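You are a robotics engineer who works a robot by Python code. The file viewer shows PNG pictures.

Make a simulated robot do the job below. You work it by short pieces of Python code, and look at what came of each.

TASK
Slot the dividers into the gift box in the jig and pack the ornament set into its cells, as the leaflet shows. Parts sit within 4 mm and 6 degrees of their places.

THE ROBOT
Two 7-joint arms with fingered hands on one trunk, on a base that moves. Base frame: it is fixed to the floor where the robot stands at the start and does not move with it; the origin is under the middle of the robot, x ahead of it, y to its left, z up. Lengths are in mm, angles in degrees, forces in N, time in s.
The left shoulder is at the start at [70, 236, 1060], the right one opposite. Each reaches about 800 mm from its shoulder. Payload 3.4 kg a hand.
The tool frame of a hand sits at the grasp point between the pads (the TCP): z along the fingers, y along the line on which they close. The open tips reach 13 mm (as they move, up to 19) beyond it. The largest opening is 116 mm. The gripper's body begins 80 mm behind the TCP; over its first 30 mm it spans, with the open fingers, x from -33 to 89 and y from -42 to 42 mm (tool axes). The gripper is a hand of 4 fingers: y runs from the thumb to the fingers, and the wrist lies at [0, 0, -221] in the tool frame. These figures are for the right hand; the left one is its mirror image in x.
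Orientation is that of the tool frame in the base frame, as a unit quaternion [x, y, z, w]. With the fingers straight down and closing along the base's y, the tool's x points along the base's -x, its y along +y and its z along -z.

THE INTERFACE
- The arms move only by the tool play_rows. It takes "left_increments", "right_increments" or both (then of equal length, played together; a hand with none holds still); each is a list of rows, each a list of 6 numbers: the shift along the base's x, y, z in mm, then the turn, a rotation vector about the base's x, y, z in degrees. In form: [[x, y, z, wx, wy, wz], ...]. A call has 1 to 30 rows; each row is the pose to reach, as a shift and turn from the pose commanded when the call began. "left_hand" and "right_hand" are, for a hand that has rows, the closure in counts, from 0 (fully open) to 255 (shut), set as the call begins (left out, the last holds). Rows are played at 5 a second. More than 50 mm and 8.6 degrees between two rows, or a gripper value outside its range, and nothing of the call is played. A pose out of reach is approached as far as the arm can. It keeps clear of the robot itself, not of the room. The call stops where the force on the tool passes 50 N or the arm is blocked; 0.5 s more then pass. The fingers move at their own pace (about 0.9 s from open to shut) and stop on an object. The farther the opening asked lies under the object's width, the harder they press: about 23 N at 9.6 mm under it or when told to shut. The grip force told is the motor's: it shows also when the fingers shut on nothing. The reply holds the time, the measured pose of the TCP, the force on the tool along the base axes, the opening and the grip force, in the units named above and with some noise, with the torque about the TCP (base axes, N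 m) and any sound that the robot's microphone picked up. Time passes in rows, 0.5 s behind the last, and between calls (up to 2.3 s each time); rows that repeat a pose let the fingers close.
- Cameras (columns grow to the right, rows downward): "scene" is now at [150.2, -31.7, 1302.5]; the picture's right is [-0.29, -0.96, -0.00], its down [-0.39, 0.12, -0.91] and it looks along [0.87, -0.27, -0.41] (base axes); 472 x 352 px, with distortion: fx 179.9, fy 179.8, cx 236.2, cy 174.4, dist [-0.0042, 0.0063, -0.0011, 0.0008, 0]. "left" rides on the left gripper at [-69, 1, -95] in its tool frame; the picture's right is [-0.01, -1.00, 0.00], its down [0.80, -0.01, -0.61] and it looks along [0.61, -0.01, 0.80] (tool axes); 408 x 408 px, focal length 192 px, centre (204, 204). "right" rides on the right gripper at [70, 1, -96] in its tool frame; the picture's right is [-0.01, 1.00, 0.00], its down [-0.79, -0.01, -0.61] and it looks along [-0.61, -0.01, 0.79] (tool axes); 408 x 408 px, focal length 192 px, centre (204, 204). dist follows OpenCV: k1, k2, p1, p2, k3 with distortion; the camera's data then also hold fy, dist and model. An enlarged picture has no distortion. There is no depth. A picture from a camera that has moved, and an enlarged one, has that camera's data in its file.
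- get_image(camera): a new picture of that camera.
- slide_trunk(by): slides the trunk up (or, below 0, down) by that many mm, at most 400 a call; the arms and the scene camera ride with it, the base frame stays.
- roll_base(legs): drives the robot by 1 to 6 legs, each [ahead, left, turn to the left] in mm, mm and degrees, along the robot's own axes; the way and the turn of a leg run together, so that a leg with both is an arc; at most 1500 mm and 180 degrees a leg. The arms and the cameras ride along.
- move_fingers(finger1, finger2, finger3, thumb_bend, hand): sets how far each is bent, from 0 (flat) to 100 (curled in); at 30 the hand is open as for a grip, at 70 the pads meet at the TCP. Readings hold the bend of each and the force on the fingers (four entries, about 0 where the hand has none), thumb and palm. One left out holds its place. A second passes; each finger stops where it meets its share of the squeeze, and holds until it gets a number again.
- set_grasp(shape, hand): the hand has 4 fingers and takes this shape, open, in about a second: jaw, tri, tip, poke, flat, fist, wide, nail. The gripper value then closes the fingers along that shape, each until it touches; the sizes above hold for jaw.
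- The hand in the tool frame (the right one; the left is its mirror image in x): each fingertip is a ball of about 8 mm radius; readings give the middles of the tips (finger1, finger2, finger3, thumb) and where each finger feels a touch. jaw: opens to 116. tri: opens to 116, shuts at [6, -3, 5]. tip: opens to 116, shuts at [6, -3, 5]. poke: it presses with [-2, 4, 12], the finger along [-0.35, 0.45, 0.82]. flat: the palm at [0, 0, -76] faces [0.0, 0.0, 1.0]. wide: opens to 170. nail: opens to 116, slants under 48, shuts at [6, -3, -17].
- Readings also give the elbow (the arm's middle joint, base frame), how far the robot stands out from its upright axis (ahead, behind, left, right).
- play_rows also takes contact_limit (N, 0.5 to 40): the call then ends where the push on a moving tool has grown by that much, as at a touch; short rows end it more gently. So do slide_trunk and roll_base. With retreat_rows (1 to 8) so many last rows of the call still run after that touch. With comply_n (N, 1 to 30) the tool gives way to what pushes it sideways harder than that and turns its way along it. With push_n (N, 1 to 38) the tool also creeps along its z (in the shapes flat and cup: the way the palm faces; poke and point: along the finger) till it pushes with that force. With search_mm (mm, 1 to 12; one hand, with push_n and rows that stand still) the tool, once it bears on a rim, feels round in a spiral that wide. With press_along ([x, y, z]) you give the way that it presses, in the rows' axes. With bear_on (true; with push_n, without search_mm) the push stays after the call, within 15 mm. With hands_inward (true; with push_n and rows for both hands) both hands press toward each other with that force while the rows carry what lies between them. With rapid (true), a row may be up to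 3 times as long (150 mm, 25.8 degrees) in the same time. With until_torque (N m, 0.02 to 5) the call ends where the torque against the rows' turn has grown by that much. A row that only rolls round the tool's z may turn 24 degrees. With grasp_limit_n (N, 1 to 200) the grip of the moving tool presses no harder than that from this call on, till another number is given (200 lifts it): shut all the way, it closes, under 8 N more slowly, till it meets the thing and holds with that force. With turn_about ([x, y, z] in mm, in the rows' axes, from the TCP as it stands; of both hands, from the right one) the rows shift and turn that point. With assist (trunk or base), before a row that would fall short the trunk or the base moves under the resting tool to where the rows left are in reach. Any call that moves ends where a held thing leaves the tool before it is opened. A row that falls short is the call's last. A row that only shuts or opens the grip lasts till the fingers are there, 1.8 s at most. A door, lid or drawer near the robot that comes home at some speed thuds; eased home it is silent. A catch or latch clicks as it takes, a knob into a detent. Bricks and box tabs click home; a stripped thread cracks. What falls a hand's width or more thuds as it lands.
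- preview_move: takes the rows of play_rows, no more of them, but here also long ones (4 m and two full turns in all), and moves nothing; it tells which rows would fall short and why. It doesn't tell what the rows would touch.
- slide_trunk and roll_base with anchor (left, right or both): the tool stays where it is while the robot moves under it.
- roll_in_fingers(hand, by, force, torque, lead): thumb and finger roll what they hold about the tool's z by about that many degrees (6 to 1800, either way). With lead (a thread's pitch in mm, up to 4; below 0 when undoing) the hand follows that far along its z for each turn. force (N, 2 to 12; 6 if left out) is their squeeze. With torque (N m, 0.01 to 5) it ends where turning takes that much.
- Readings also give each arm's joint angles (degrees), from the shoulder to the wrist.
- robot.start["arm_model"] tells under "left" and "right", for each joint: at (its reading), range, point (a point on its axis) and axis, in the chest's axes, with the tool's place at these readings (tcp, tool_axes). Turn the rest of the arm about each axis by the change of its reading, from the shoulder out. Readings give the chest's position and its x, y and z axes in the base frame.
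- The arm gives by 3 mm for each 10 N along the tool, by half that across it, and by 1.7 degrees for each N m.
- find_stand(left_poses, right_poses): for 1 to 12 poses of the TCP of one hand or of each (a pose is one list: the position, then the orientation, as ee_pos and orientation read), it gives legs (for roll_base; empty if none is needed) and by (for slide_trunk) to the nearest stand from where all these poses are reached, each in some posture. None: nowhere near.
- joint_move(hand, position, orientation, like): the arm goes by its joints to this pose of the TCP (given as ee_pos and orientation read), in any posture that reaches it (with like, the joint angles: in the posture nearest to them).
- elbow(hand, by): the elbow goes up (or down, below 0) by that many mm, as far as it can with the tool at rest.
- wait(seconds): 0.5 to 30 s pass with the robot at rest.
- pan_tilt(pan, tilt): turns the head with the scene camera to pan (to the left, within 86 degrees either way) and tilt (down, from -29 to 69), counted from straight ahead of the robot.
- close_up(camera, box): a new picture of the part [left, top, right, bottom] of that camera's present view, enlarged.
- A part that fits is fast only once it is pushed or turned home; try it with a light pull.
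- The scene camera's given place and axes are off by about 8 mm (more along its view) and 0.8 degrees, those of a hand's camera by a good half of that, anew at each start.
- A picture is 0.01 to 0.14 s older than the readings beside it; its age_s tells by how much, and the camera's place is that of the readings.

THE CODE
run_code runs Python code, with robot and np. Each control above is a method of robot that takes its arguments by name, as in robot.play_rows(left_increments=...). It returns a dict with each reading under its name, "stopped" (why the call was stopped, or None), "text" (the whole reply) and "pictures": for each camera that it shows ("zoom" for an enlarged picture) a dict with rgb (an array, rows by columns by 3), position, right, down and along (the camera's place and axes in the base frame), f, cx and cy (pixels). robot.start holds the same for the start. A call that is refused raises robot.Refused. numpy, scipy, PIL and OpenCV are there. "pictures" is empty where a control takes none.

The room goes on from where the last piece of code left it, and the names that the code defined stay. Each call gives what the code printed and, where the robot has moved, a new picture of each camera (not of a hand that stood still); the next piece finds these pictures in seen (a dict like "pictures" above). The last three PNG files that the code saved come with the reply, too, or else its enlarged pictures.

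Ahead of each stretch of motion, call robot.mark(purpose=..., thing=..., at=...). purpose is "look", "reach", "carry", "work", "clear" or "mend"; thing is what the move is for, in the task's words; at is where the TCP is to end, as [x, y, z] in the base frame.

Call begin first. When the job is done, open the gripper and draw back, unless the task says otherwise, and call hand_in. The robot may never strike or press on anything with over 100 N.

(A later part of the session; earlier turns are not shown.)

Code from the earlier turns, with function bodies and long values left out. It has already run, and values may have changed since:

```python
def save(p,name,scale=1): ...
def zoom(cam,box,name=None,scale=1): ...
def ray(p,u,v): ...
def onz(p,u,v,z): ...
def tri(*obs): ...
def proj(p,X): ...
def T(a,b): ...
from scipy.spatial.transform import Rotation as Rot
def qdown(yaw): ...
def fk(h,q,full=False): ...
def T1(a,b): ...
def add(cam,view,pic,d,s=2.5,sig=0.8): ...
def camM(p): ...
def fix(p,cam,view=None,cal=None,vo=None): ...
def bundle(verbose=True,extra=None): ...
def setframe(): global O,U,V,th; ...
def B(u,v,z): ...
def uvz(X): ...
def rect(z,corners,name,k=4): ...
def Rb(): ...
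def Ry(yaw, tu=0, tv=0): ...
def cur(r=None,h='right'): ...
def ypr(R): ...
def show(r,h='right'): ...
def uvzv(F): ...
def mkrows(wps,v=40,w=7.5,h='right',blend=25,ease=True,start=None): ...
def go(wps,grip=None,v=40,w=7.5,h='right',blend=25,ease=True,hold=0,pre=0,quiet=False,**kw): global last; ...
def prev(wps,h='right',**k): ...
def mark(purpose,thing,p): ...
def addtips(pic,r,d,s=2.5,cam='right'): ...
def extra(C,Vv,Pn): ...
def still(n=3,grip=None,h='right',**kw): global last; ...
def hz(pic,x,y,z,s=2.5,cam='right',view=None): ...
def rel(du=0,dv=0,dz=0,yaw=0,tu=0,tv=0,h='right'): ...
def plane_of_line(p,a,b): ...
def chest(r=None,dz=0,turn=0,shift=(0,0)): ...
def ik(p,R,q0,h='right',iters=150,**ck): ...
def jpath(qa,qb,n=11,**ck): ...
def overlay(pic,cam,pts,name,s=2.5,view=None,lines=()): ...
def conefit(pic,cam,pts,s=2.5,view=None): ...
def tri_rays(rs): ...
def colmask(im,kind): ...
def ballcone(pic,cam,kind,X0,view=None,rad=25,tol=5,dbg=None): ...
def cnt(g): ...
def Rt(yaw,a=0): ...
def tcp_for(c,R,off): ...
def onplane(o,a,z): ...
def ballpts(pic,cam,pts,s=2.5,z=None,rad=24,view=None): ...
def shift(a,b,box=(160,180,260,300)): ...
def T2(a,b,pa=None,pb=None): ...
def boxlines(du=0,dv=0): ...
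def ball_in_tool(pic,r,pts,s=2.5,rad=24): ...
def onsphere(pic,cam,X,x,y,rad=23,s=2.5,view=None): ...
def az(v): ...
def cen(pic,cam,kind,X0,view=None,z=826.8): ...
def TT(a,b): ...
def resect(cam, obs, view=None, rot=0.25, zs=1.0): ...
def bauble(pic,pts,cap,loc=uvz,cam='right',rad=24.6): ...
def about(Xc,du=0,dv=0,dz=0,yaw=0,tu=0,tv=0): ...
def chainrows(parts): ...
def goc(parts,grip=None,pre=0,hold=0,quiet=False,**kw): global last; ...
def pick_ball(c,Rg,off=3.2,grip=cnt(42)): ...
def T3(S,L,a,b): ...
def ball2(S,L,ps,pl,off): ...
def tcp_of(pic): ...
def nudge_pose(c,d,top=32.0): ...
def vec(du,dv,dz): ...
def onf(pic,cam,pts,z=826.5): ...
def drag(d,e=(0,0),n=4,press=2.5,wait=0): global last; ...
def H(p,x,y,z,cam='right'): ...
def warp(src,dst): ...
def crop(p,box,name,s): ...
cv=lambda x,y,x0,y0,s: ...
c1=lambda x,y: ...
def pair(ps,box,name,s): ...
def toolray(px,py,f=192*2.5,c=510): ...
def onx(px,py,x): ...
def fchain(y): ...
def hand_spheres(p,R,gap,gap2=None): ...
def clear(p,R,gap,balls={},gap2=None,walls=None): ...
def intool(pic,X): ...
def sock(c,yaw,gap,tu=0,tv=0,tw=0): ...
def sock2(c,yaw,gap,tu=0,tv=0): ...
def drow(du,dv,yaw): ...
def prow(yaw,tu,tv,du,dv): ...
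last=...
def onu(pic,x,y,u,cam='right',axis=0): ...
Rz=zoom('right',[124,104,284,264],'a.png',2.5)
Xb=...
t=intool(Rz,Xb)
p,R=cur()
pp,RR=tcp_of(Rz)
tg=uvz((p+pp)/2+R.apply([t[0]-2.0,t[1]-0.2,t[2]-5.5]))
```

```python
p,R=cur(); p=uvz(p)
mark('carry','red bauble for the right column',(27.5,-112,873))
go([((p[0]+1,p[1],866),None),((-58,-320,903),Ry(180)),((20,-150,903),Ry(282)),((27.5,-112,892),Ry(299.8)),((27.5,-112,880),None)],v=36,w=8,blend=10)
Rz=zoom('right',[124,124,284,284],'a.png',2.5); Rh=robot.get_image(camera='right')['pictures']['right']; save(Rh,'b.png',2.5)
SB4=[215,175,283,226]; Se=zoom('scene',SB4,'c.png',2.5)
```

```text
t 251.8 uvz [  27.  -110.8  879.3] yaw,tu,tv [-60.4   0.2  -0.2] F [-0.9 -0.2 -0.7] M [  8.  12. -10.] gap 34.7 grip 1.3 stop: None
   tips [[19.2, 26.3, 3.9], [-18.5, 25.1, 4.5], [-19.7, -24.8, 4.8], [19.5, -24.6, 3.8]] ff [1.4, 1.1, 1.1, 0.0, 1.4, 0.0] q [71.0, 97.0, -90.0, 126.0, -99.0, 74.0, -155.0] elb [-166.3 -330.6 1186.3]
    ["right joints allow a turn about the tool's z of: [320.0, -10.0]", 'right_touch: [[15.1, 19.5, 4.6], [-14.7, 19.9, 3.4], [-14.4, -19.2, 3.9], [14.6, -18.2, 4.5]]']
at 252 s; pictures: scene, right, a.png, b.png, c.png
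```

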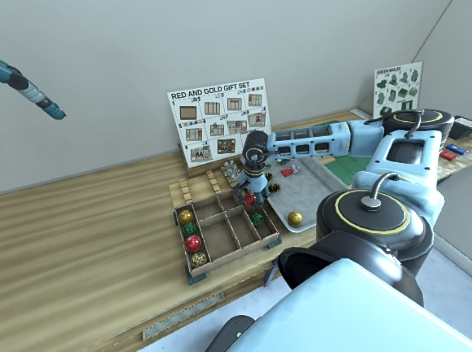

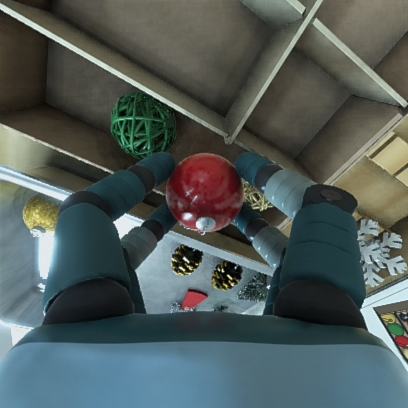

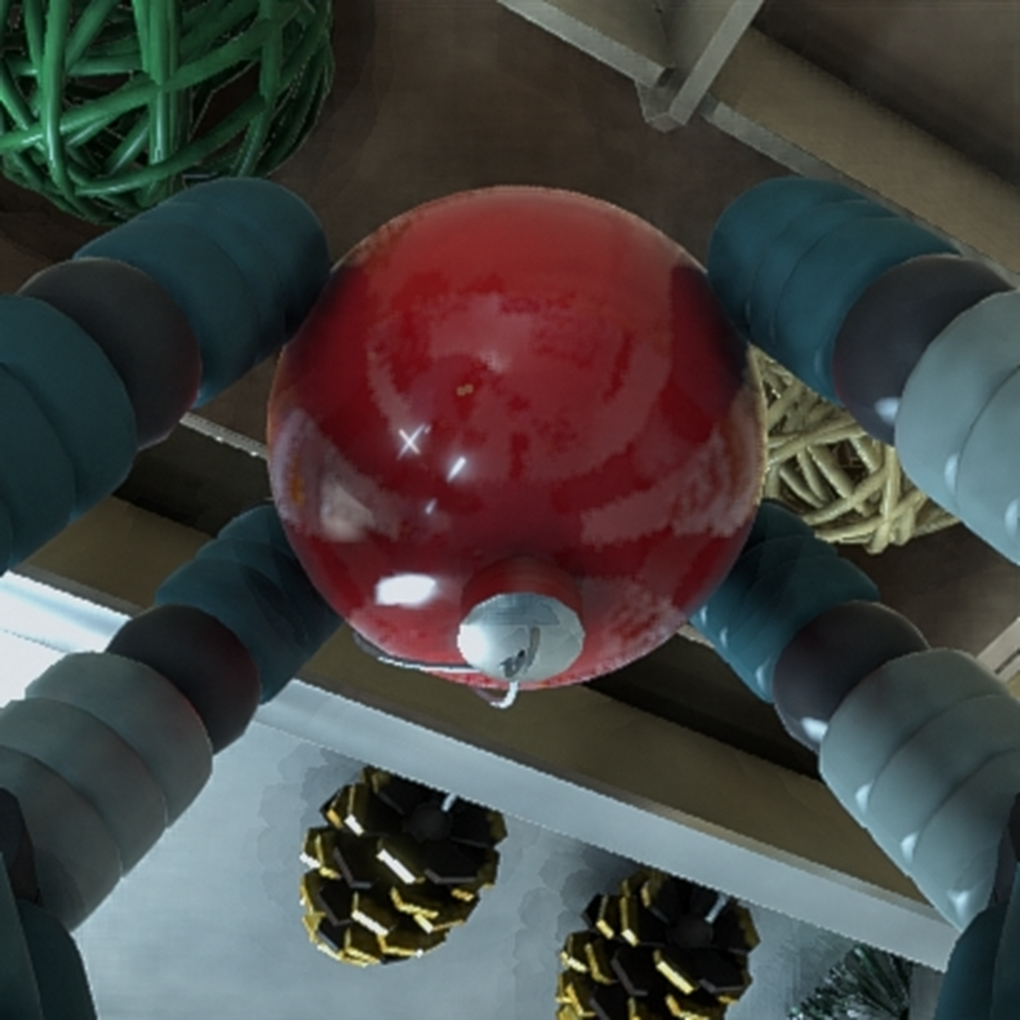

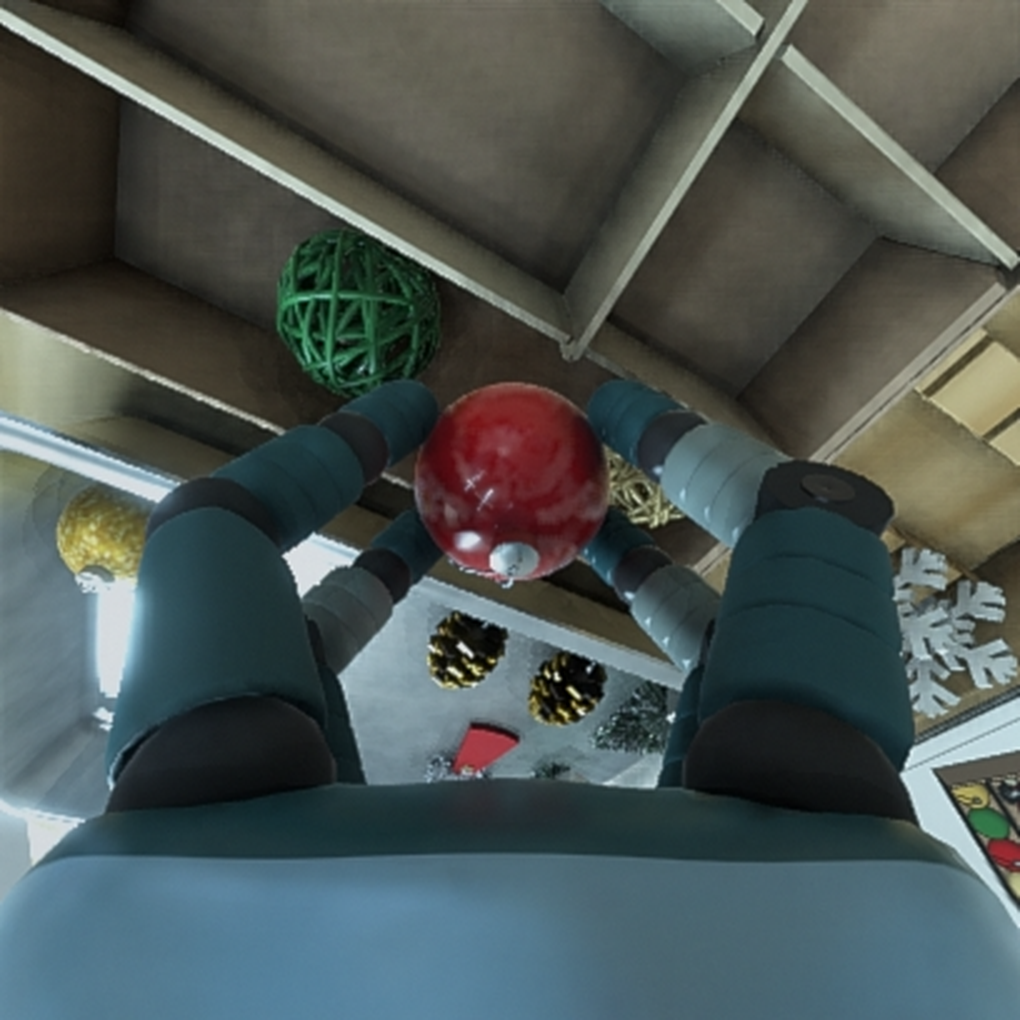

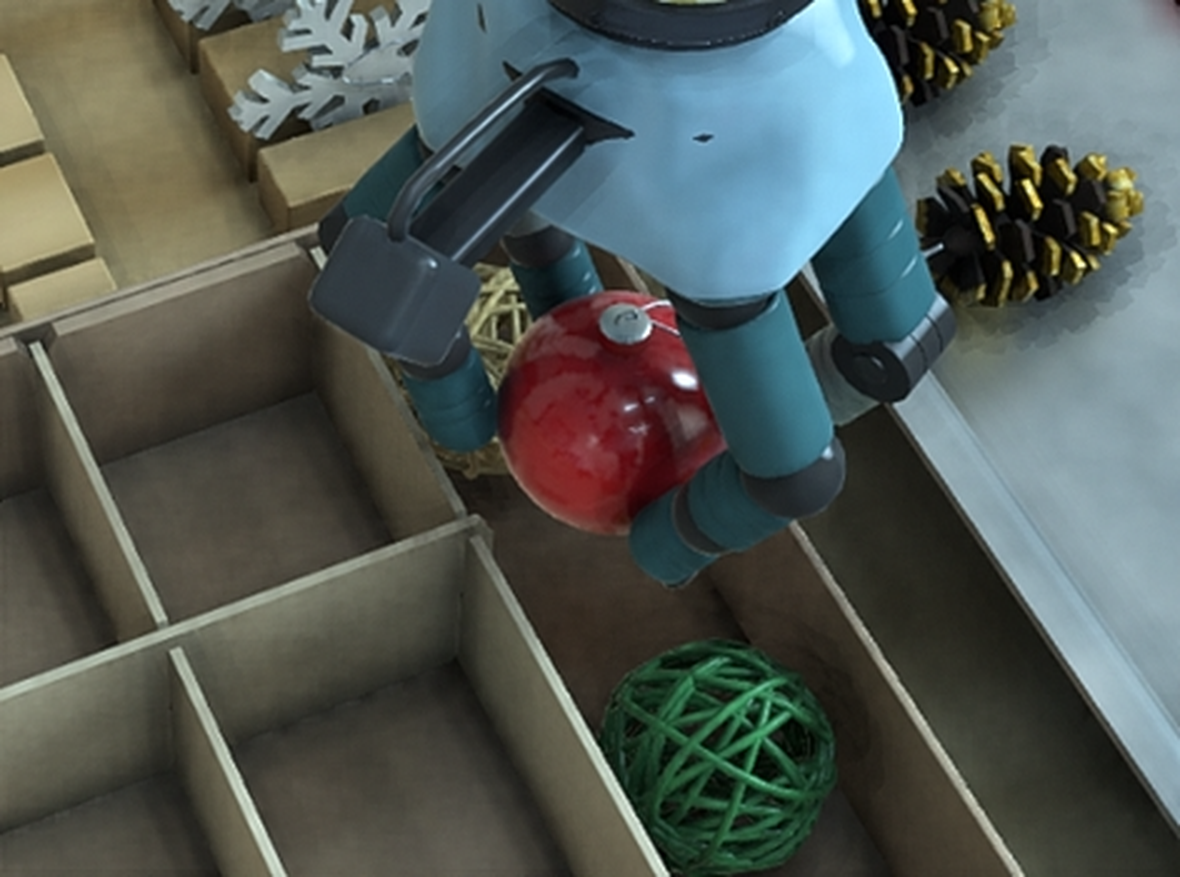

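```python
locR=resect('right',[(Rh,583,343,(29.3,-80.6,853.8)),(Rh,775,38,(29.3,-13.7,853.8)),(Rh,20,17,(None,-80.6,853.8)),(Rh,1005,253,(None,-13.7,853.8)),(Rh,10,318,(None,-140.4,855.2)),(Rz,220,435,(None,-140.4,855.2)),(Rz,530,8,(None,-80.6,853.8)),(Rz,800,160,(None,-80.6,853.8)),(Rh,115,258,(-107.2,-139.3,803.3))])
Xb,d=bauble(Rz,[(267,435),(295,325),(345,257),(420,203),(518,185),(620,207),(700,270),(752,350),(768,440),(745,540),(690,622),(610,672),(330,603),(285,525)],(521,637),locR)
print('tcp',locR(tcp_of(Rz)[0]),intool(Rz,Xb))
locS=resect('scene',[(Se,465,528,(29.3,-80.6,853.8)),(Se,168,637,(29.3,-13.7,853.8)),(Se,38,347,(None,-13.7,853.8)),(Se,660,868,(None,-80.6,853.8)),(Se,318,252,(None,-80.6,853.8)),(Se,1015,868,(None,-140.4,855.2)),(Se,797,530,(None,-140.4,855.2)),(Se,150,283,(113.2,None,855.2))])
o,a,ang=conefit(Se,'scene',[(498,415),(510,360),(550,312),(610,291),(660,298),(505,465),(545,513),(590,532),(625,533)]); zb=locR(Xb)[2]
for z in (zb-1,zb+1): X=onplane(o,a,z); print(locS(X),np.linalg.norm(X-o)*np.sin(ang))
```

```text
box offset [-1.15, 2.49, -1.32, -0.26, 0.11, 0.34] rms 2.02
ball [  26.6 -112.4  876.3] | on floor [  42.3 -140.   828.4] | cap leans toward +u 0.7, +v -0.4 deg
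tcp [  27.4 -114.5  880.7] [2.2 0.3 4.4]
box offset [-2.31, 1.0, 1.25, -0.06, -0.03, 0.58] rms 1.46
[  29.1 -113.3  873.9] 24.787358236321666
[  27.8 -112.5  875.9] 24.69069200130914
at 252 s; pictures: none, as the robot has not moved
```

```python
go([(rel(du=-0.3,dv=0.2,dz=-9.0)[0],None)],hold=2,v=8,grasp_limit_n=1.0)
mark('clear','red bauble for the right column',(26.7,-110.6,871))
still(2,cnt(52))
Rz=zoom('right',[124,84,284,244],'a.png',2.5); Se=zoom('scene',SB4,'c.png',2.5)
```

```text
t 252.9 uvz [  27.5 -109.9  870.7] yaw,tu,tv [-60.5   0.4  -0.3] F [ 0.   0.3 -0.4] M [-25.  26.  10.] gap 34.7 grip 0.8 stop: None
   tips [[19.5, 25.6, 3.9], [-18.5, 25.1, 4.5], [-19.7, -24.8, 4.8], [19.1, -25.9, 5.2]] ff [0.8, 0.9, 0.7, 0.1, 1.0, 0.0] q [70.0, 96.0, -90.0, 125.0, -100.0, 72.0, -154.0] elb [-162.2 -333.2 1191.5]
    ["right joints allow a turn about the tool's z of: [320.0, -10.0]", 'right_mean force: [-0.28, 0.24, -0.16]', 'right_touch: [[15.4, 20.6, 3.9], [-14.1, 20.5, 3.3], [-14.1, -18.4, 3.9], [14.8, -19.7, 3.6]]']
t 254.1 uvz [  27.4 -110.   870.8] yaw,tu,tv [-60.5   0.4  -0.3] F [0.  0.8 0.1] M [-2. 10. 50.] gap 51.3 grip 0.0 stop: None
   tips [[19.0, 34.2, 4.6], [-19.5, 33.8, 4.8], [-18.7, -32.6, 4.8], [18.4, -34.5, 4.6]] ff [0.0, 0.0, 0.0, 0.0, 0.0, 0.1] q [70.0, 96.0, -90.0, 125.0, -100.0, 72.0, -154.0] elb [-162.2 -333.2 1191.5]
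    ["right joints allow a turn about the tool's z of: [320.0, -10.0]", 'right_mean force: [-0.1, -0.12, -0.02]']
at 254 s; pictures: scene, right, a.png, c.png
```

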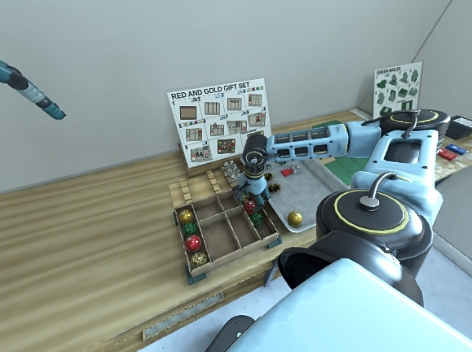

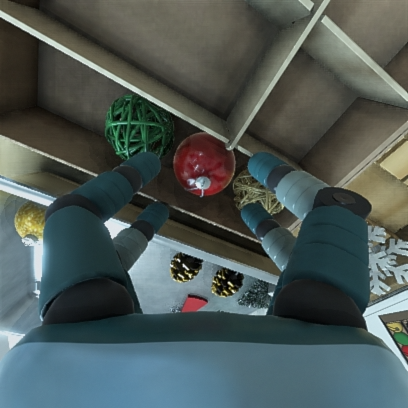

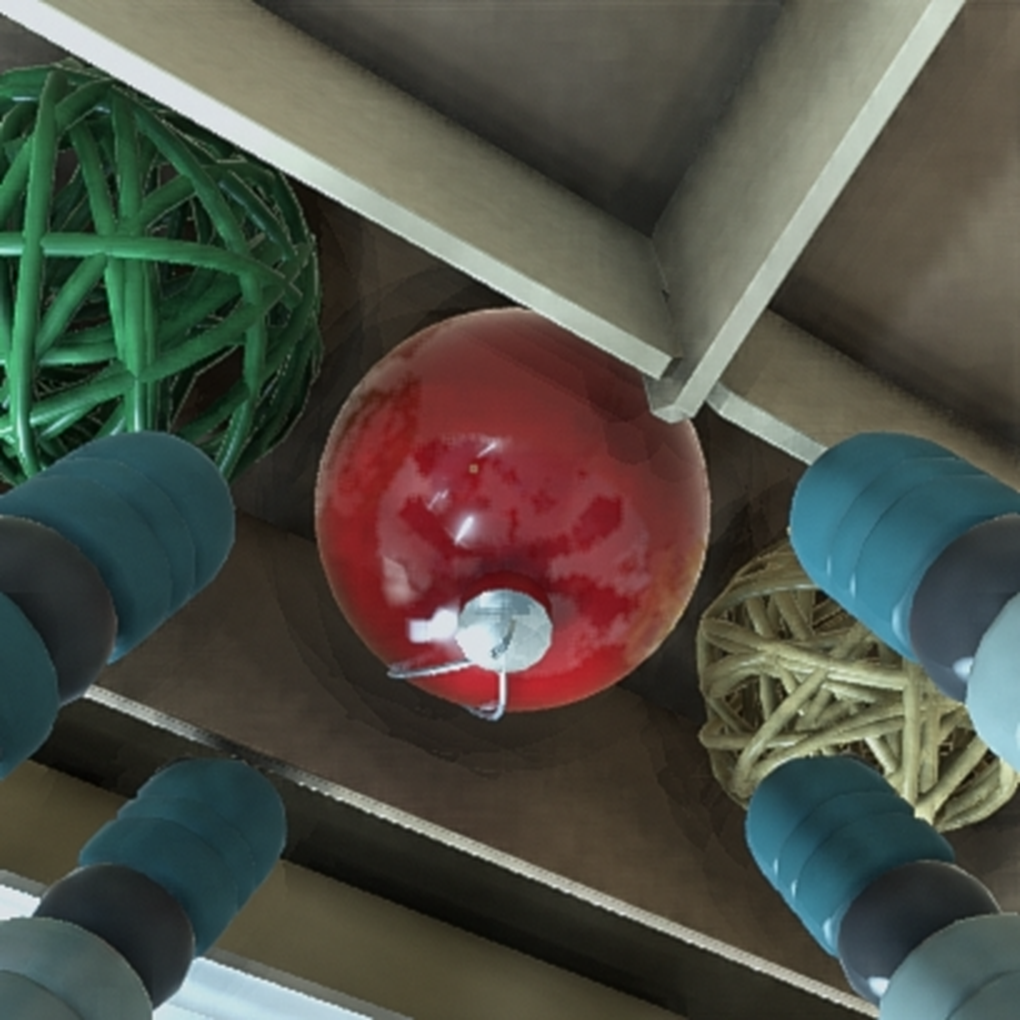

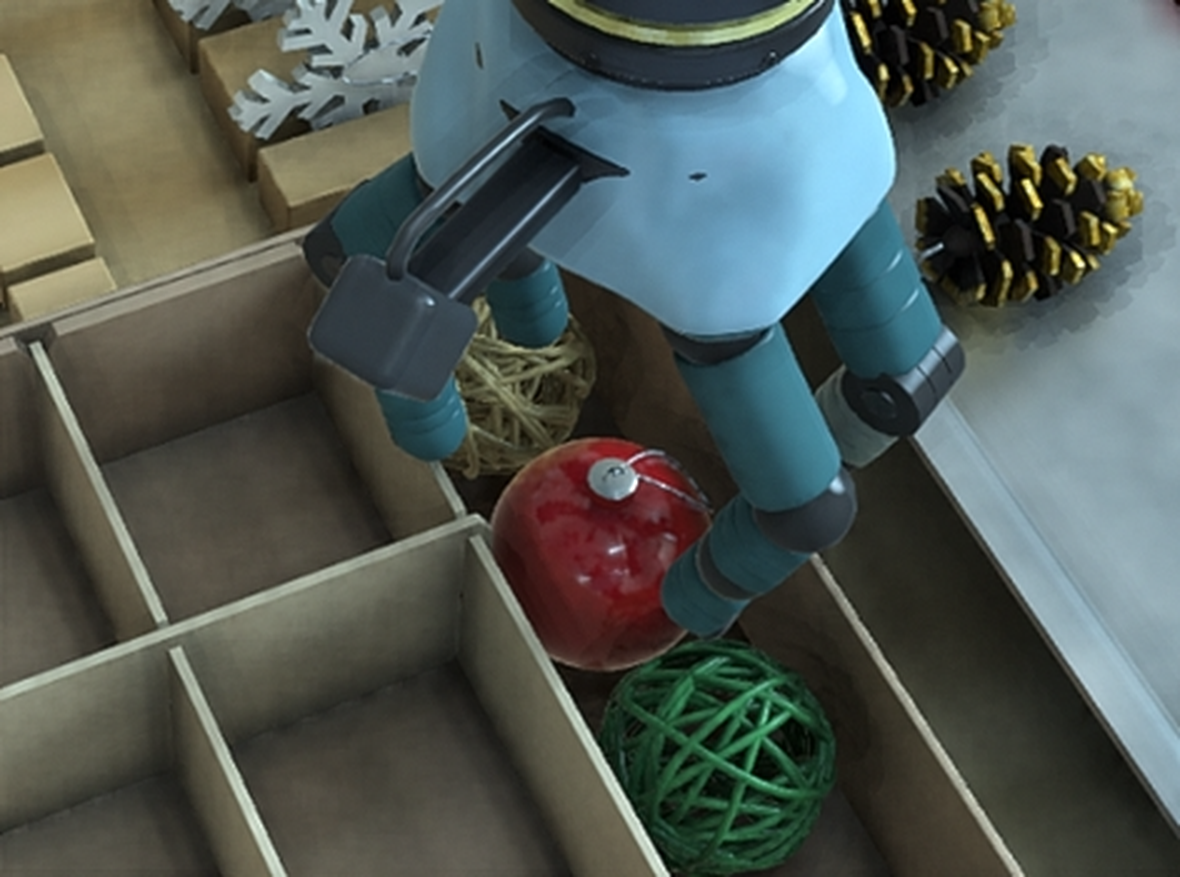

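```python
locR=resect('right',[(Rz,718,345,(29.3,-80.6,853.8)),(Rz,30,14,(None,-80.6,853.8)),(Rz,790,437,(None,-80.6,853.8)),(Rz,940,15,(29.3,None,853.8)),(Rz,100,693,(None,-140.4,855.2)),(Rz,860,1000,(None,-140.4,855.2))])
Xb,d=bauble(Rz,[(315,505),(335,420),(400,345),(480,310),(520,308),(700,440),(711,510),(690,600),(630,675),(540,711),(420,688),(345,605)],(504,631),locR)
Rh=robot.get_image(camera='right')['pictures']['right']; save(Rh,'a.png',2.5)
St=zoom('scene',[268,195,328,240],'b.png',2.5)
Zg=zoom('right',[0,160,110,270],'c.png',2.5)
```

```text
box offset [-2.76, 5.02, 2.26, -0.08, -0.01, 0.86] rms 2.69
ball [  26.7 -113.3  824.9] | on floor [  26.7 -113.2  825.2] | cap leans toward +u -2.2, +v -0.9 deg
at 254 s; pictures: a.png, b.png, c.png
```

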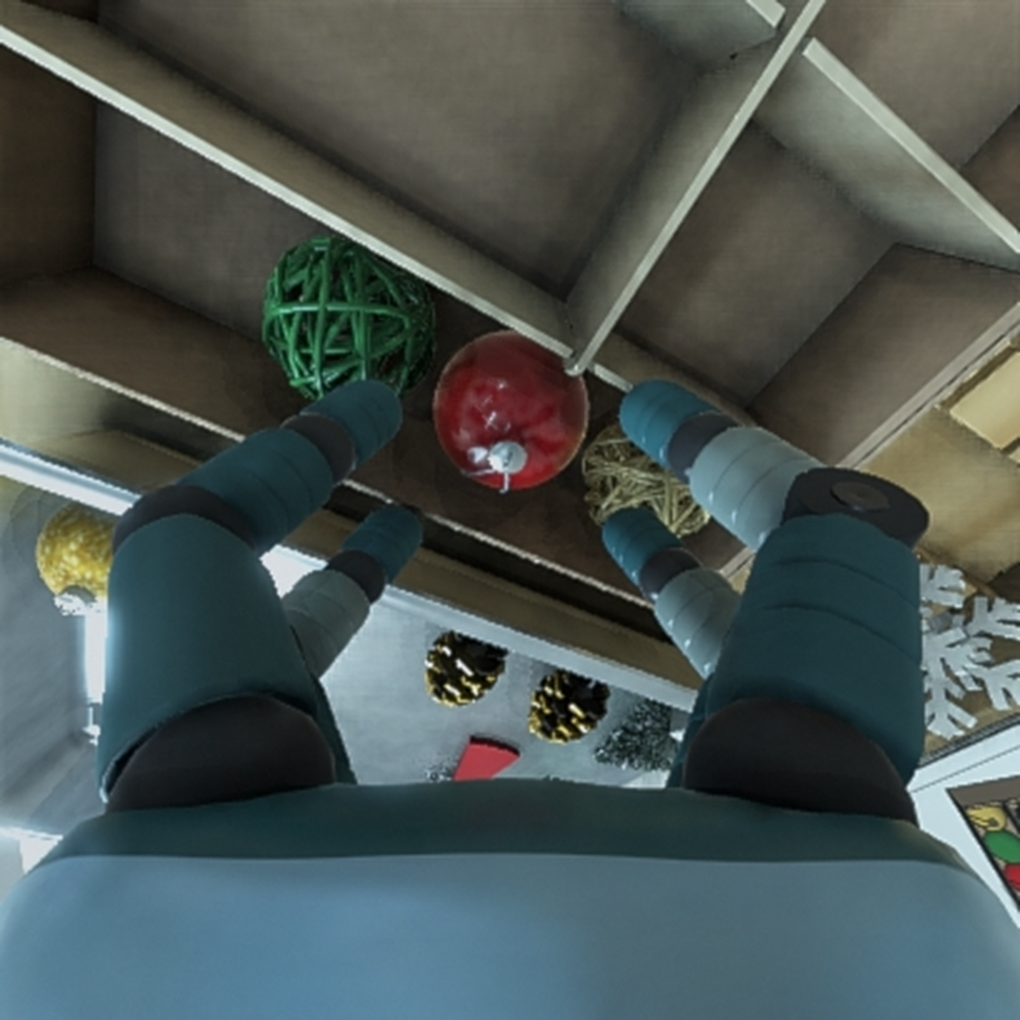

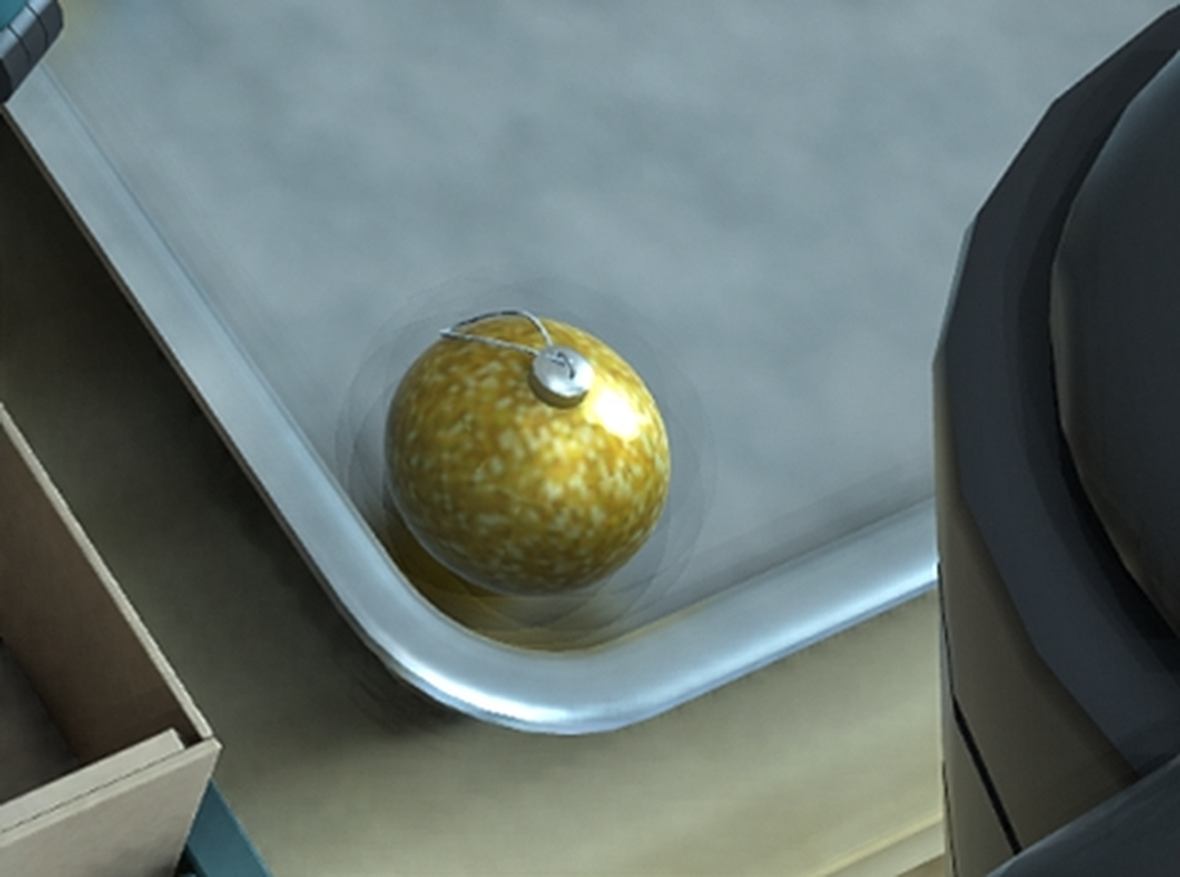

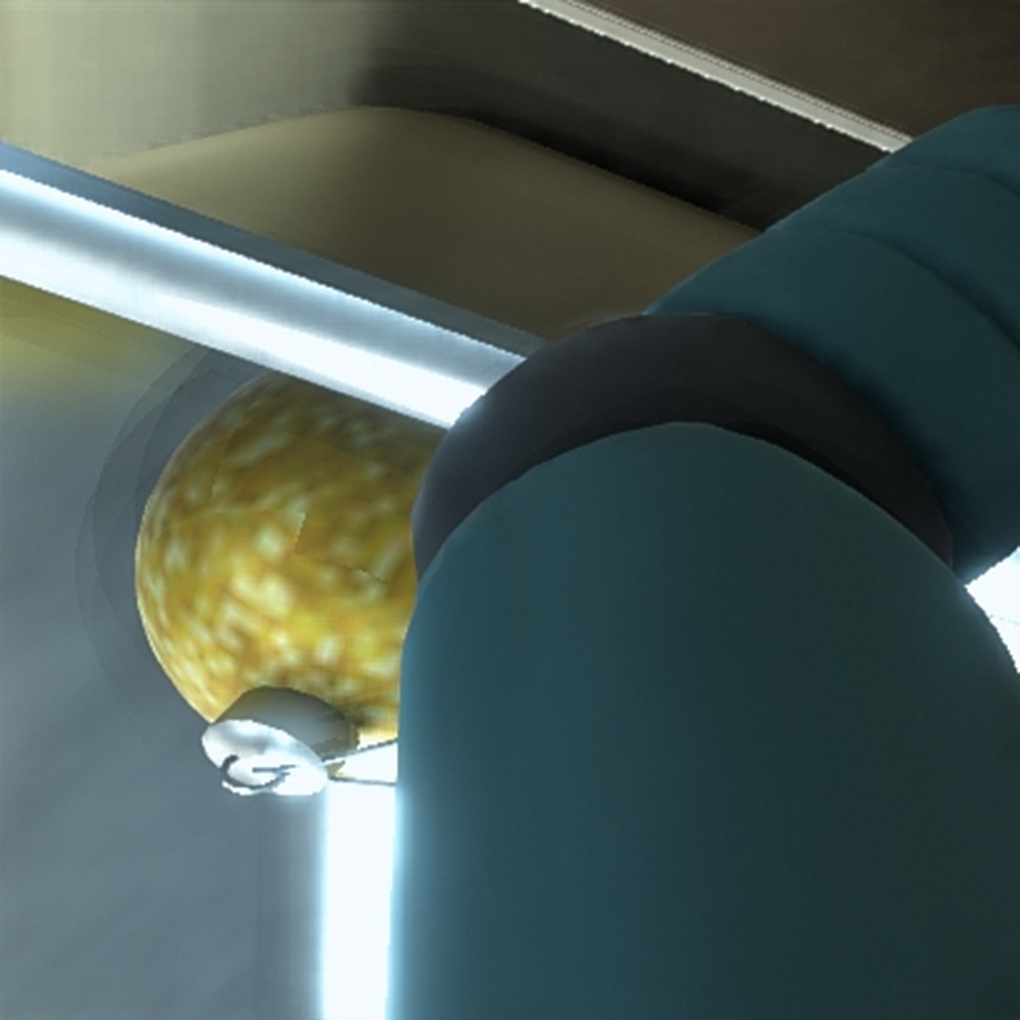

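```python
for z in (850,856,862,868):
    print(z,'inner hand',H(Zg,0,277,z)[:2],H(Zg,445,428,z)[:2],'scene',H(St,250,370,z,'scene')[:2],H(St,385,552,z,'scene')[:2],'| outer hand',H(Zg,0,143,z)[:2],'scene',H(St,130,300,z,'scene')[:2],'| front inner',H(St,700,607,z,'scene')[:2],H(St,930,503,z,'scene')[:2],'outer',H(St,930,590,z,'scene')[:2])
print('box corner scene',H(St,221,745,855.2,'scene'),'hand wall',H(Zg,540,0,855.2))
o,a,ang=conefit(St,'scene',[(386,450),(400,390),(445,337),(560,320),(625,358),(665,425),(668,490),(640,555),(590,586),(535,596),(460,572),(405,520)]); X=onplane(o,a,826.6); print(uvz(X),np.linalg.norm(X-o)*np.sin(ang))
```

```text
850 inner hand [-101.9 -189. ] [ -70.1 -188.7] scene [ -53.5 -187.9] [ -92.8 -189.3] | outer hand [-101.  -174.8] scene [ -32.7 -176. ] | front inner [-122.3 -232. ] [-122.  -280.8] outer [-135.  -269.7]
856 inner hand [ -97.2 -182. ] [ -66.9 -181.7] scene [ -56.2 -184.8] [ -95.1 -186.2] | outer hand [ -96.3 -168.5] scene [ -35.6 -173.1] | front inner [-124.2 -228.5] [-124.  -276.8] outer [-136.9 -265.8]
862 inner hand [ -92.4 -175. ] [ -63.8 -174.7] scene [ -59.  -181.7] [ -97.4 -183.1] | outer hand [ -91.7 -162.2] scene [ -38.6 -170.2] | front inner [-126.2 -224.9] [-126.  -272.7] outer [-138.7 -261.8]
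868 inner hand [ -87.7 -167.9] [ -60.7 -167.7] scene [ -61.7 -178.7] [ -99.7 -180. ] | outer hand [ -87.  -155.9] scene [ -41.6 -167.2] | front inner [-128.2 -221.4] [-127.9 -268.6] outer [-140.5 -257.8]
box corner scene [-113.2 -142.3  855.2] hand wall [ -63.8 -138.4  855.2]
[ -77.6 -236.3  826.6] 24.6550880968486
at 254 s; pictures: none, as the robot has not moved
```

```python
TRAY={'tfront':((-135,-480,800),(-120.5,-175,855)),'tleft':((-135,-189.5,800),(270,-175,855)),'tfloor':((-135,-480,790),(270,-175,802))}
cg=np.array([-77.6,-235.5,826.6])
for yaw,tu,tv in ((270,0,10),(270,0,13),(270,0,16),(180,7,0),(180,10,0)):
    for off in (6,8.5):
        Rg=Ry(yaw,tu,tv); pg=np.array(tcp_for(cg,Rg,[0,0,off])); print(yaw,tu,tv,off,np.round(pg,1),clear(pg,Rg,39.5,walls=TRAY))
Rg=Ry(270,0,14); Rz_=Rb()*Rot.from_euler('z',-89,degrees=True)*Rb().inv(); Rp_=Rz_*Rg; print(ypr(Rp_))
for z in (866,870,874): pg=np.array(tcp_for([-80.3,-110.9,z],Rp_,[0,0,7.5])); print(z,np.round(pg,1),clear(pg,Rp_,52))
pg=np.array(tcp_for([-80.3,-110.9,870],Rp_,[0,0,7.5]))
q0=np.array(last['right_joint angles'])
for dz in (0,20,40,60): print(dz,ik(pg,Rp_,[60,115,-95,135,-105,60,-30],dz=dz)[:3],ik(pg+[0,0,25],Rp_,[60,115,-95,135,-105,60,-30],dz=dz)[1:3])
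```

```text
270 0 10 6 [ -76.6 -235.5  832.5] {'tfront': -0.7}
270 0 10 8.5 [ -76.1 -235.5  835. ] {'tfront': 0.4}
270 0 13 6 [ -76.3 -235.5  832.4] {'tfront': 1.3}
270 0 13 8.5 [ -75.7 -235.5  834.9] {'tfront': 2.6}
270 0 16 6 [ -75.9 -235.5  832.4] {'tfront': 3.4}
270 0 16 8.5 [ -75.3 -235.5  834.8] {'tfront': 4.5}
180 7 0 6 [ -77.6 -236.2  832.6] {'tleft': 0.1}
180 7 0 8.5 [ -77.6 -236.5  835. ] {'tleft': 1.2}
180 10 0 6 [ -77.6 -236.5  832.5] {'tleft': 2.2}
180 10 0 8.5 [ -77.6 -237.   835. ] {'tleft': 3.4}
[-179.    14.     0.2]
866 [ -80.3 -112.7  873.3] {'rightwall': -1.9, 'frontliner': 3.2, 'frontwall': 5.8}
870 [ -80.3 -112.7  877.3] {'rightwall': 1.8, 'frontliner': 5.8}
874 [ -80.3 -112.7  881.3] {'rightwall': 5.7}
0 (array([ 56.7, 121. , -90.7, 143.7, -93. ,  49. , -46.9]), np.float64(3.2899572347108494e-13), np.float64(0.31659036514477634)) (np.float64(21.593437060547238), np.float64(0.0))
20 (array([ 54.1, 117.9, -92.6, 141.7, -96.8,  45.4, -44.9]), np.float64(2.294807157332772e-13), np.float64(2.2871859983530385)) (np.float64(1.6339132708048907), np.float64(0.0))
40 (array([  51.8,  114.6,  -94.5,  139.4, -100.6,   42.2,  -42.8]), np.float64(5.31065699443043e-13), np.float64(4.550050691449599)) (np.float64(3.8238505004128347e-13), np.float64(1.7661733799846502))
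60 (array([  49.8,  111.1,  -96.1,  136.9, -104.2,   39.3,  -40.5]), np.float64(3.342586125807404e-13), np.float64(7.081723401538397)) (np.float64(3.945869532172568e-13), np.float64(3.9582586954414865))
at 254 s; pictures: none, as the robot has not moved
```

```python
p,R=cur(); p=uvz(p)
Rg=Ry(270,0,13.5); hov=np.array(tcp_for(cg+[0,0.5,0],Rg,[0,0,44]))
mark('reach','gold bauble for the right column',tcp_for(cg,Rg,[0,0,7.5]))
go([((p[0],p[1]-3,p[2]+14),None),((5,-150,893),Ry(290,0,4)),((hov[0]+8,hov[1]+6,888),Rg),(tuple(hov),Rg)],grip=cnt(40),v=36,blend=10)
Rz=zoom('right',[124,104,284,264],'a.png',2.5)
St=zoom('scene',[268,195,328,240],'b.png',2.5)
```

```text
t 256.2 uvz [ -66.8 -237.5  869.2] yaw,tu,tv [-89.5  -0.1  13.9] F [0.3 0.1 0.3] M [-16. -23.  10.] gap 40.1 grip 0.0 stop: None
   tips [[19.1, 27.8, 4.1], [-18.9, 28.6, 5.1], [-19.0, -29.0, 5.5], [19.3, -28.7, 5.6]] ff [0.0, 0.0, 0.1, 0.0, 0.0, 0.1] q [72.0, 118.0, -99.0, 125.0, -90.0, 76.0, -151.0] elb [-263.4 -354.6 1219.9]
    ["right joints allow a turn about the tool's z of: [320.0, -20.0]"]
at 256 s; pictures: scene, right, a.png, b.png
```

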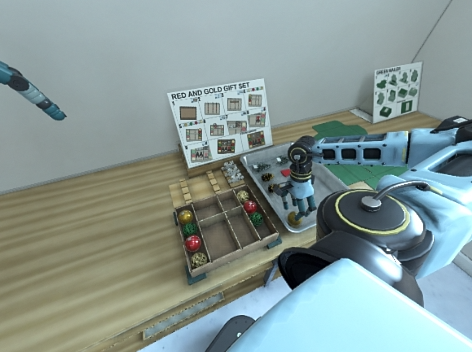

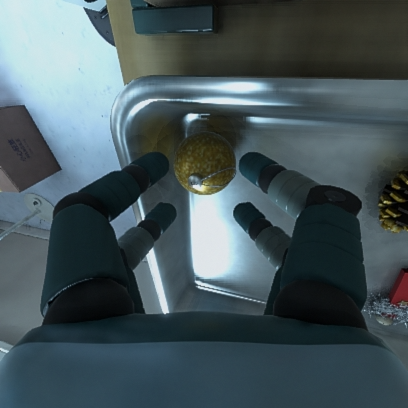

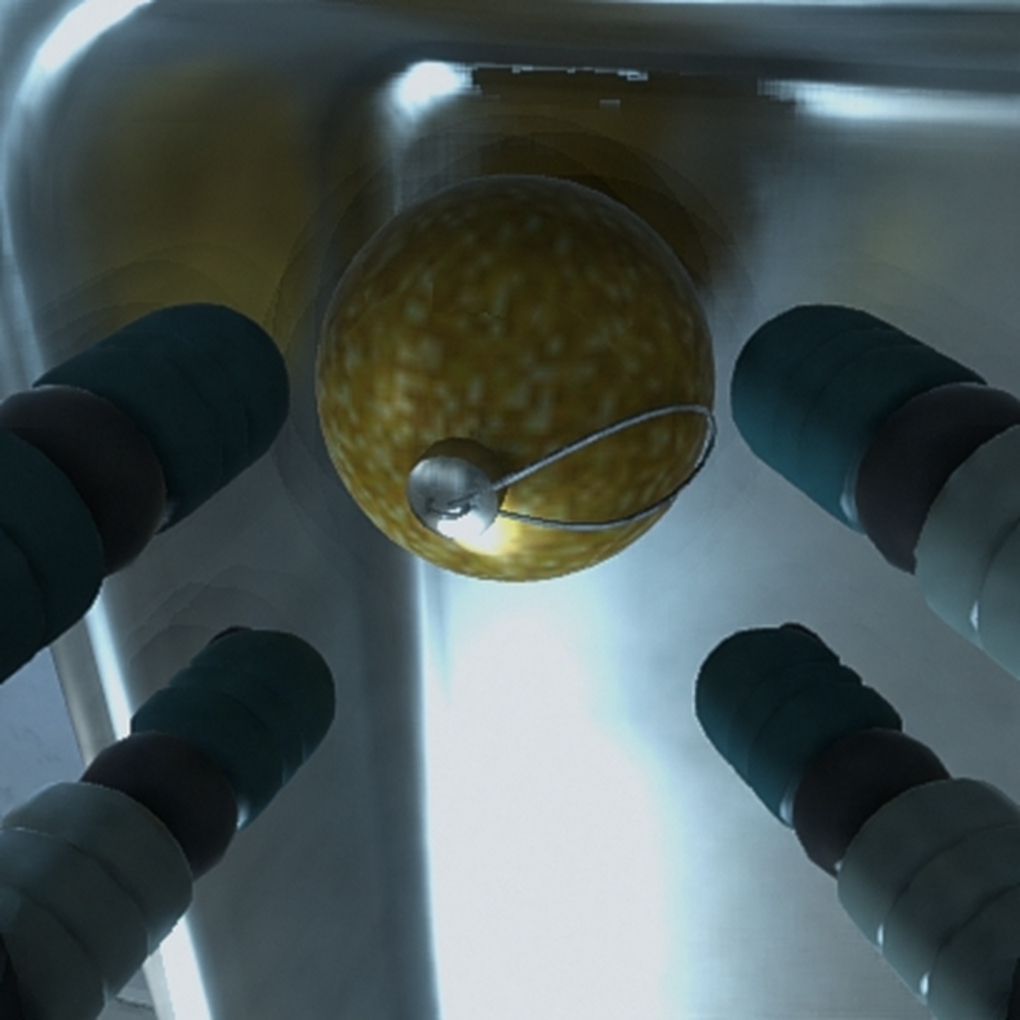

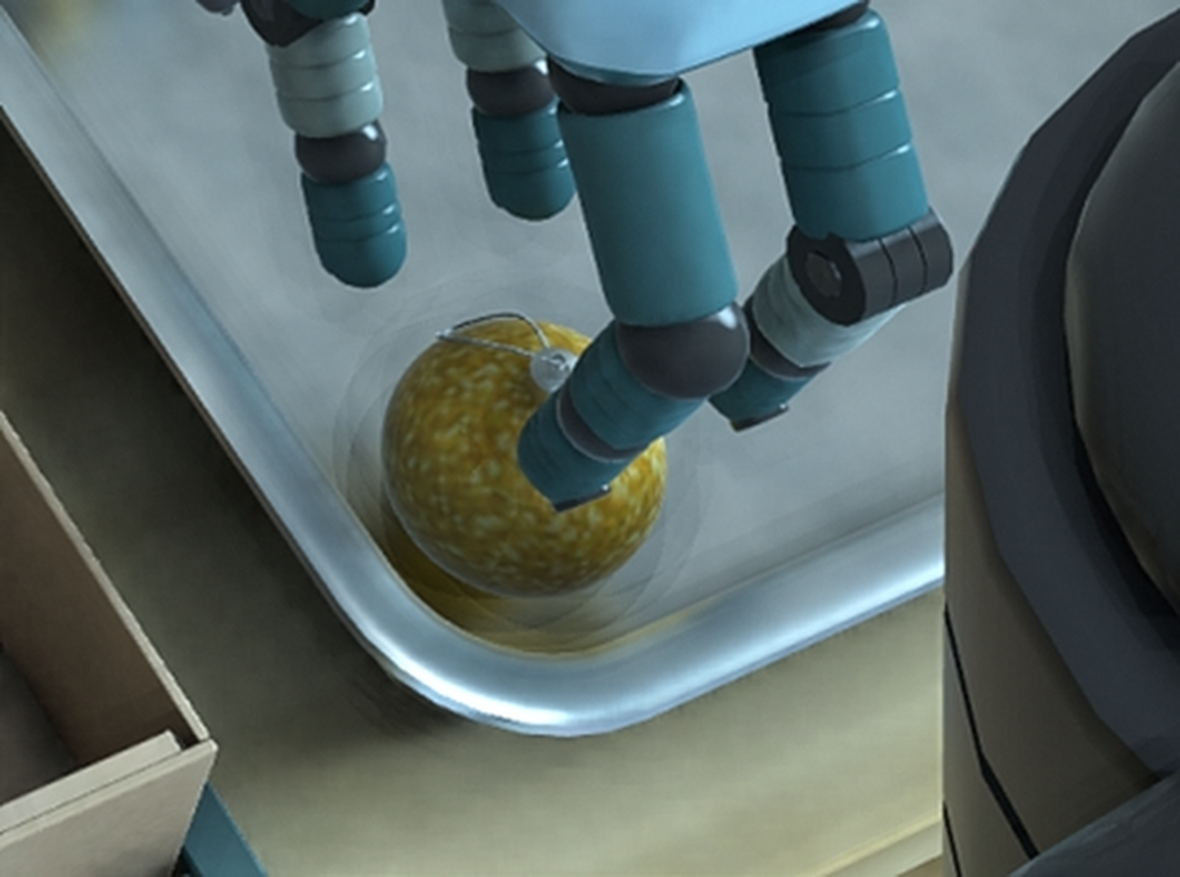

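```python
Xb,d=bauble(Rz,[(316,378),(340,280),(410,203),(512,174),(615,200),(690,278),(715,380),(690,480),(620,553),(525,581),(420,555),(345,480)],(452,498))
t=intool(Rz,Xb); print(t,'loop',az(onsphere(Rz,'right',Xb,712,425,rad=25.6))[0],az(onsphere(Rz,'right',Xb,600,433,rad=26.5)+onsphere(Rz,'right',Xb,600,525,rad=26.5))[0])
p,R=cur(); pp,RR=tcp_of(Rz); P=(p+pp)/2
tg=uvz(P+R.apply([t[0]-2.2,t[1]-0.4,t[2]-6.5])); mid=uvz(P+R.apply([t[0]-2.2,t[1]-0.4,12])); print(tg)
go([(tuple(mid),None),(tuple(tg),None)],v=8,blend=3,contact_limit=2.0)
Rz1=zoom('right',[124,124,284,284],'a.png',2.5)
```

```text
ball [ -78.2 -233.1  828.9] | on floor [ -78.5 -233.8  827.6] | cap leans toward +u -0.1, +v 0.1 deg
[ 3.6  0.2 43.3] loop 0.5 0.9
[ -76.4 -235.8  834.4]
t 258.2 uvz [ -76.2 -234.9  835.2] yaw,tu,tv [-89.5  -0.1  13.7] F [ 0.8 -0.6 -1.1] M [12. -8. 10.] gap 40.1 grip 0.1 stop: None
   tips [[19.1, 27.8, 4.1], [-18.9, 28.6, 5.1], [-19.0, -29.0, 5.5], [19.3, -28.7, 5.6]] ff [0.1, 0.0, 0.0, 0.1, 0.1, 0.0] q [70.0, 116.0, -104.0, 124.0, -94.0, 70.0, -150.0] elb [-255.2 -353.5 1212.6]
    ["right joints allow a turn about the tool's z of: [320.0, -20.0]"]
at 258 s; pictures: scene, right, a.png
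```

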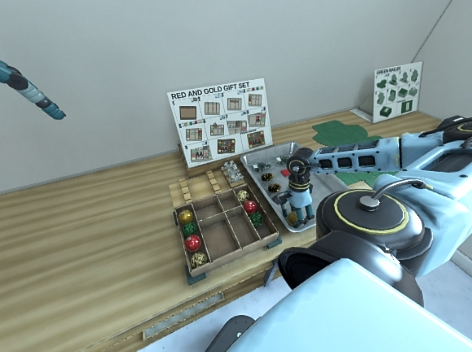

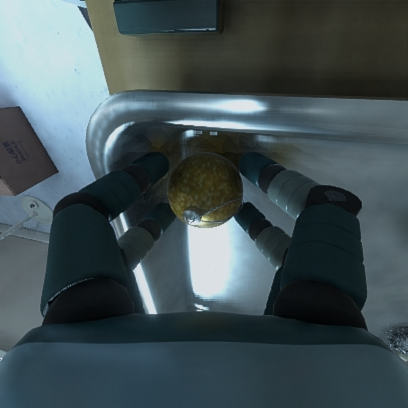

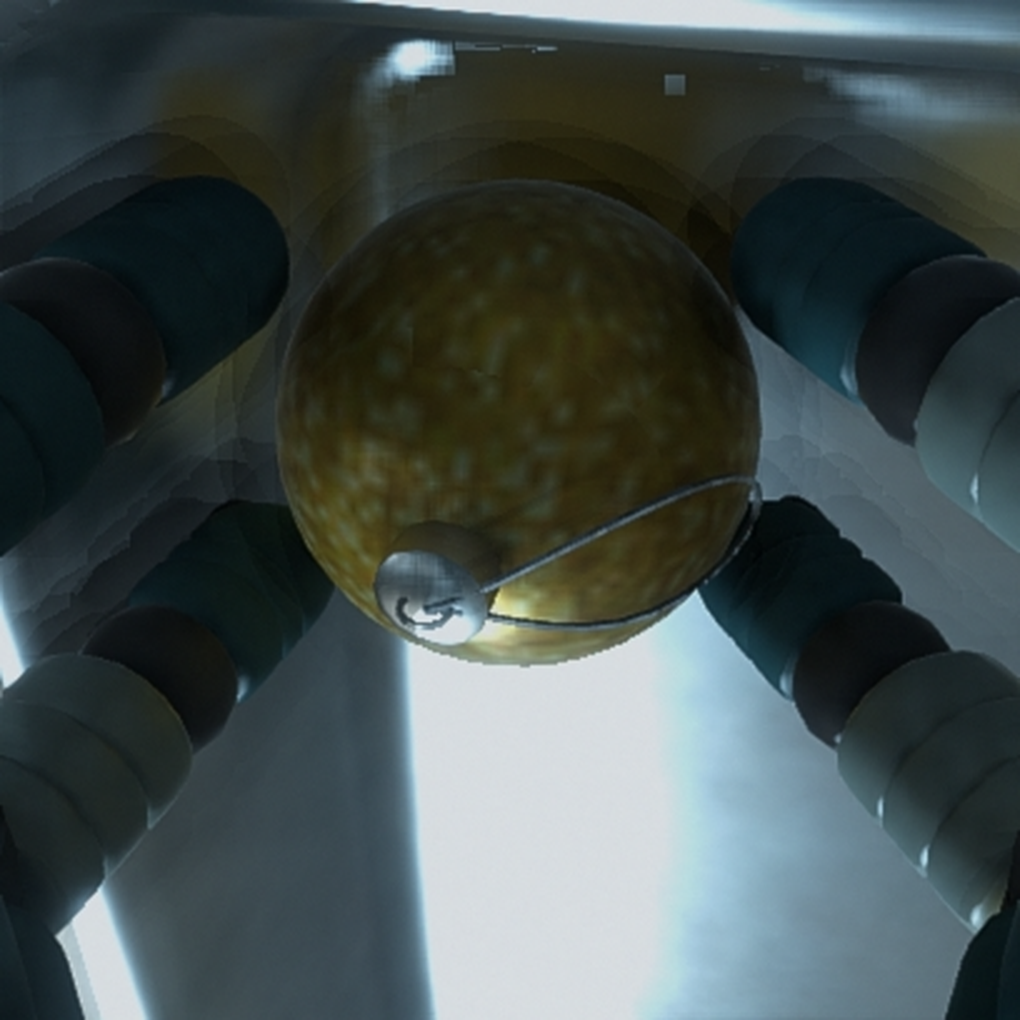

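```python
still(3,255,grasp_limit_n=1.5)
Rz2=zoom('right',[124,124,284,284],'a.png',2.5)
p,R=cur(); p=uvz(p)
def spin(R,a): return Rb()*Rot.from_euler('z',a,degrees=True)*Rb().inv()*R
Rp_=spin(R,-90.3); print(ypr(Rp_))
pf=np.array(tcp_for([-80.3,-110,873],Rp_,[0,0,7.0])); print(pf)
W=[((p[0]+7,p[1],p[2]+30),None),((p[0]+10,p[1]+8,900),spin(R,-20)),((-72,-165,900),spin(R,-75)),((pf[0],-122,892),Rp_),(tuple(pf),None)]
prev(W,v=30,blend=8)
```

```text
t 259.2 uvz [ -76.3 -234.9  835.1] yaw,tu,tv [-89.4   0.1  13.7] F [0.1 0.4 0.2] M [-14. -33.  10.] gap 36.3 grip 2.0 stop: None
   tips [[19.4, 26.2, 3.7], [-18.9, 24.7, 5.5], [-17.7, -25.4, 4.7], [18.7, -26.2, 3.4]] ff [1.1, 1.3, 1.5, 0.0, 1.0, 0.0] q [70.0, 116.0, -104.0, 124.0, -94.0, 70.0, -150.0] elb [-255.2 -353.5 1212.6]
    ["right joints allow a turn about the tool's z of: [320.0, -20.0]", 'right_mean force: [-0.01, -0.24, -0.09]', 'right_touch: [[15.7, 19.8, 5.4], [-14.3, 19.0, 5.0], [-14.8, -19.2, 5.2], [15.8, -20.0, 3.5]]']
[-179.7   13.7   -0.2]
[ -80.3 -111.7  879.8]
right hand would fall short: row 15, 16 (row 15: joint 4 at its end (1 is at the shoulder); short by 8.0 mm and 2.0 degrees; the last pose is in reach with the trunk moved by 50.0 mm; with assist the robot looks for a place from which the rows are in reach)
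right fingertips at the last pose, as now bent (base frame): [[820.0, -346.0, 869.0], [783.0, -337.0, 868.0], [792.0, -290.0, 880.0], [830.0, -296.0, 881.0]]
at 259 s; pictures: scene, right, a.png
```

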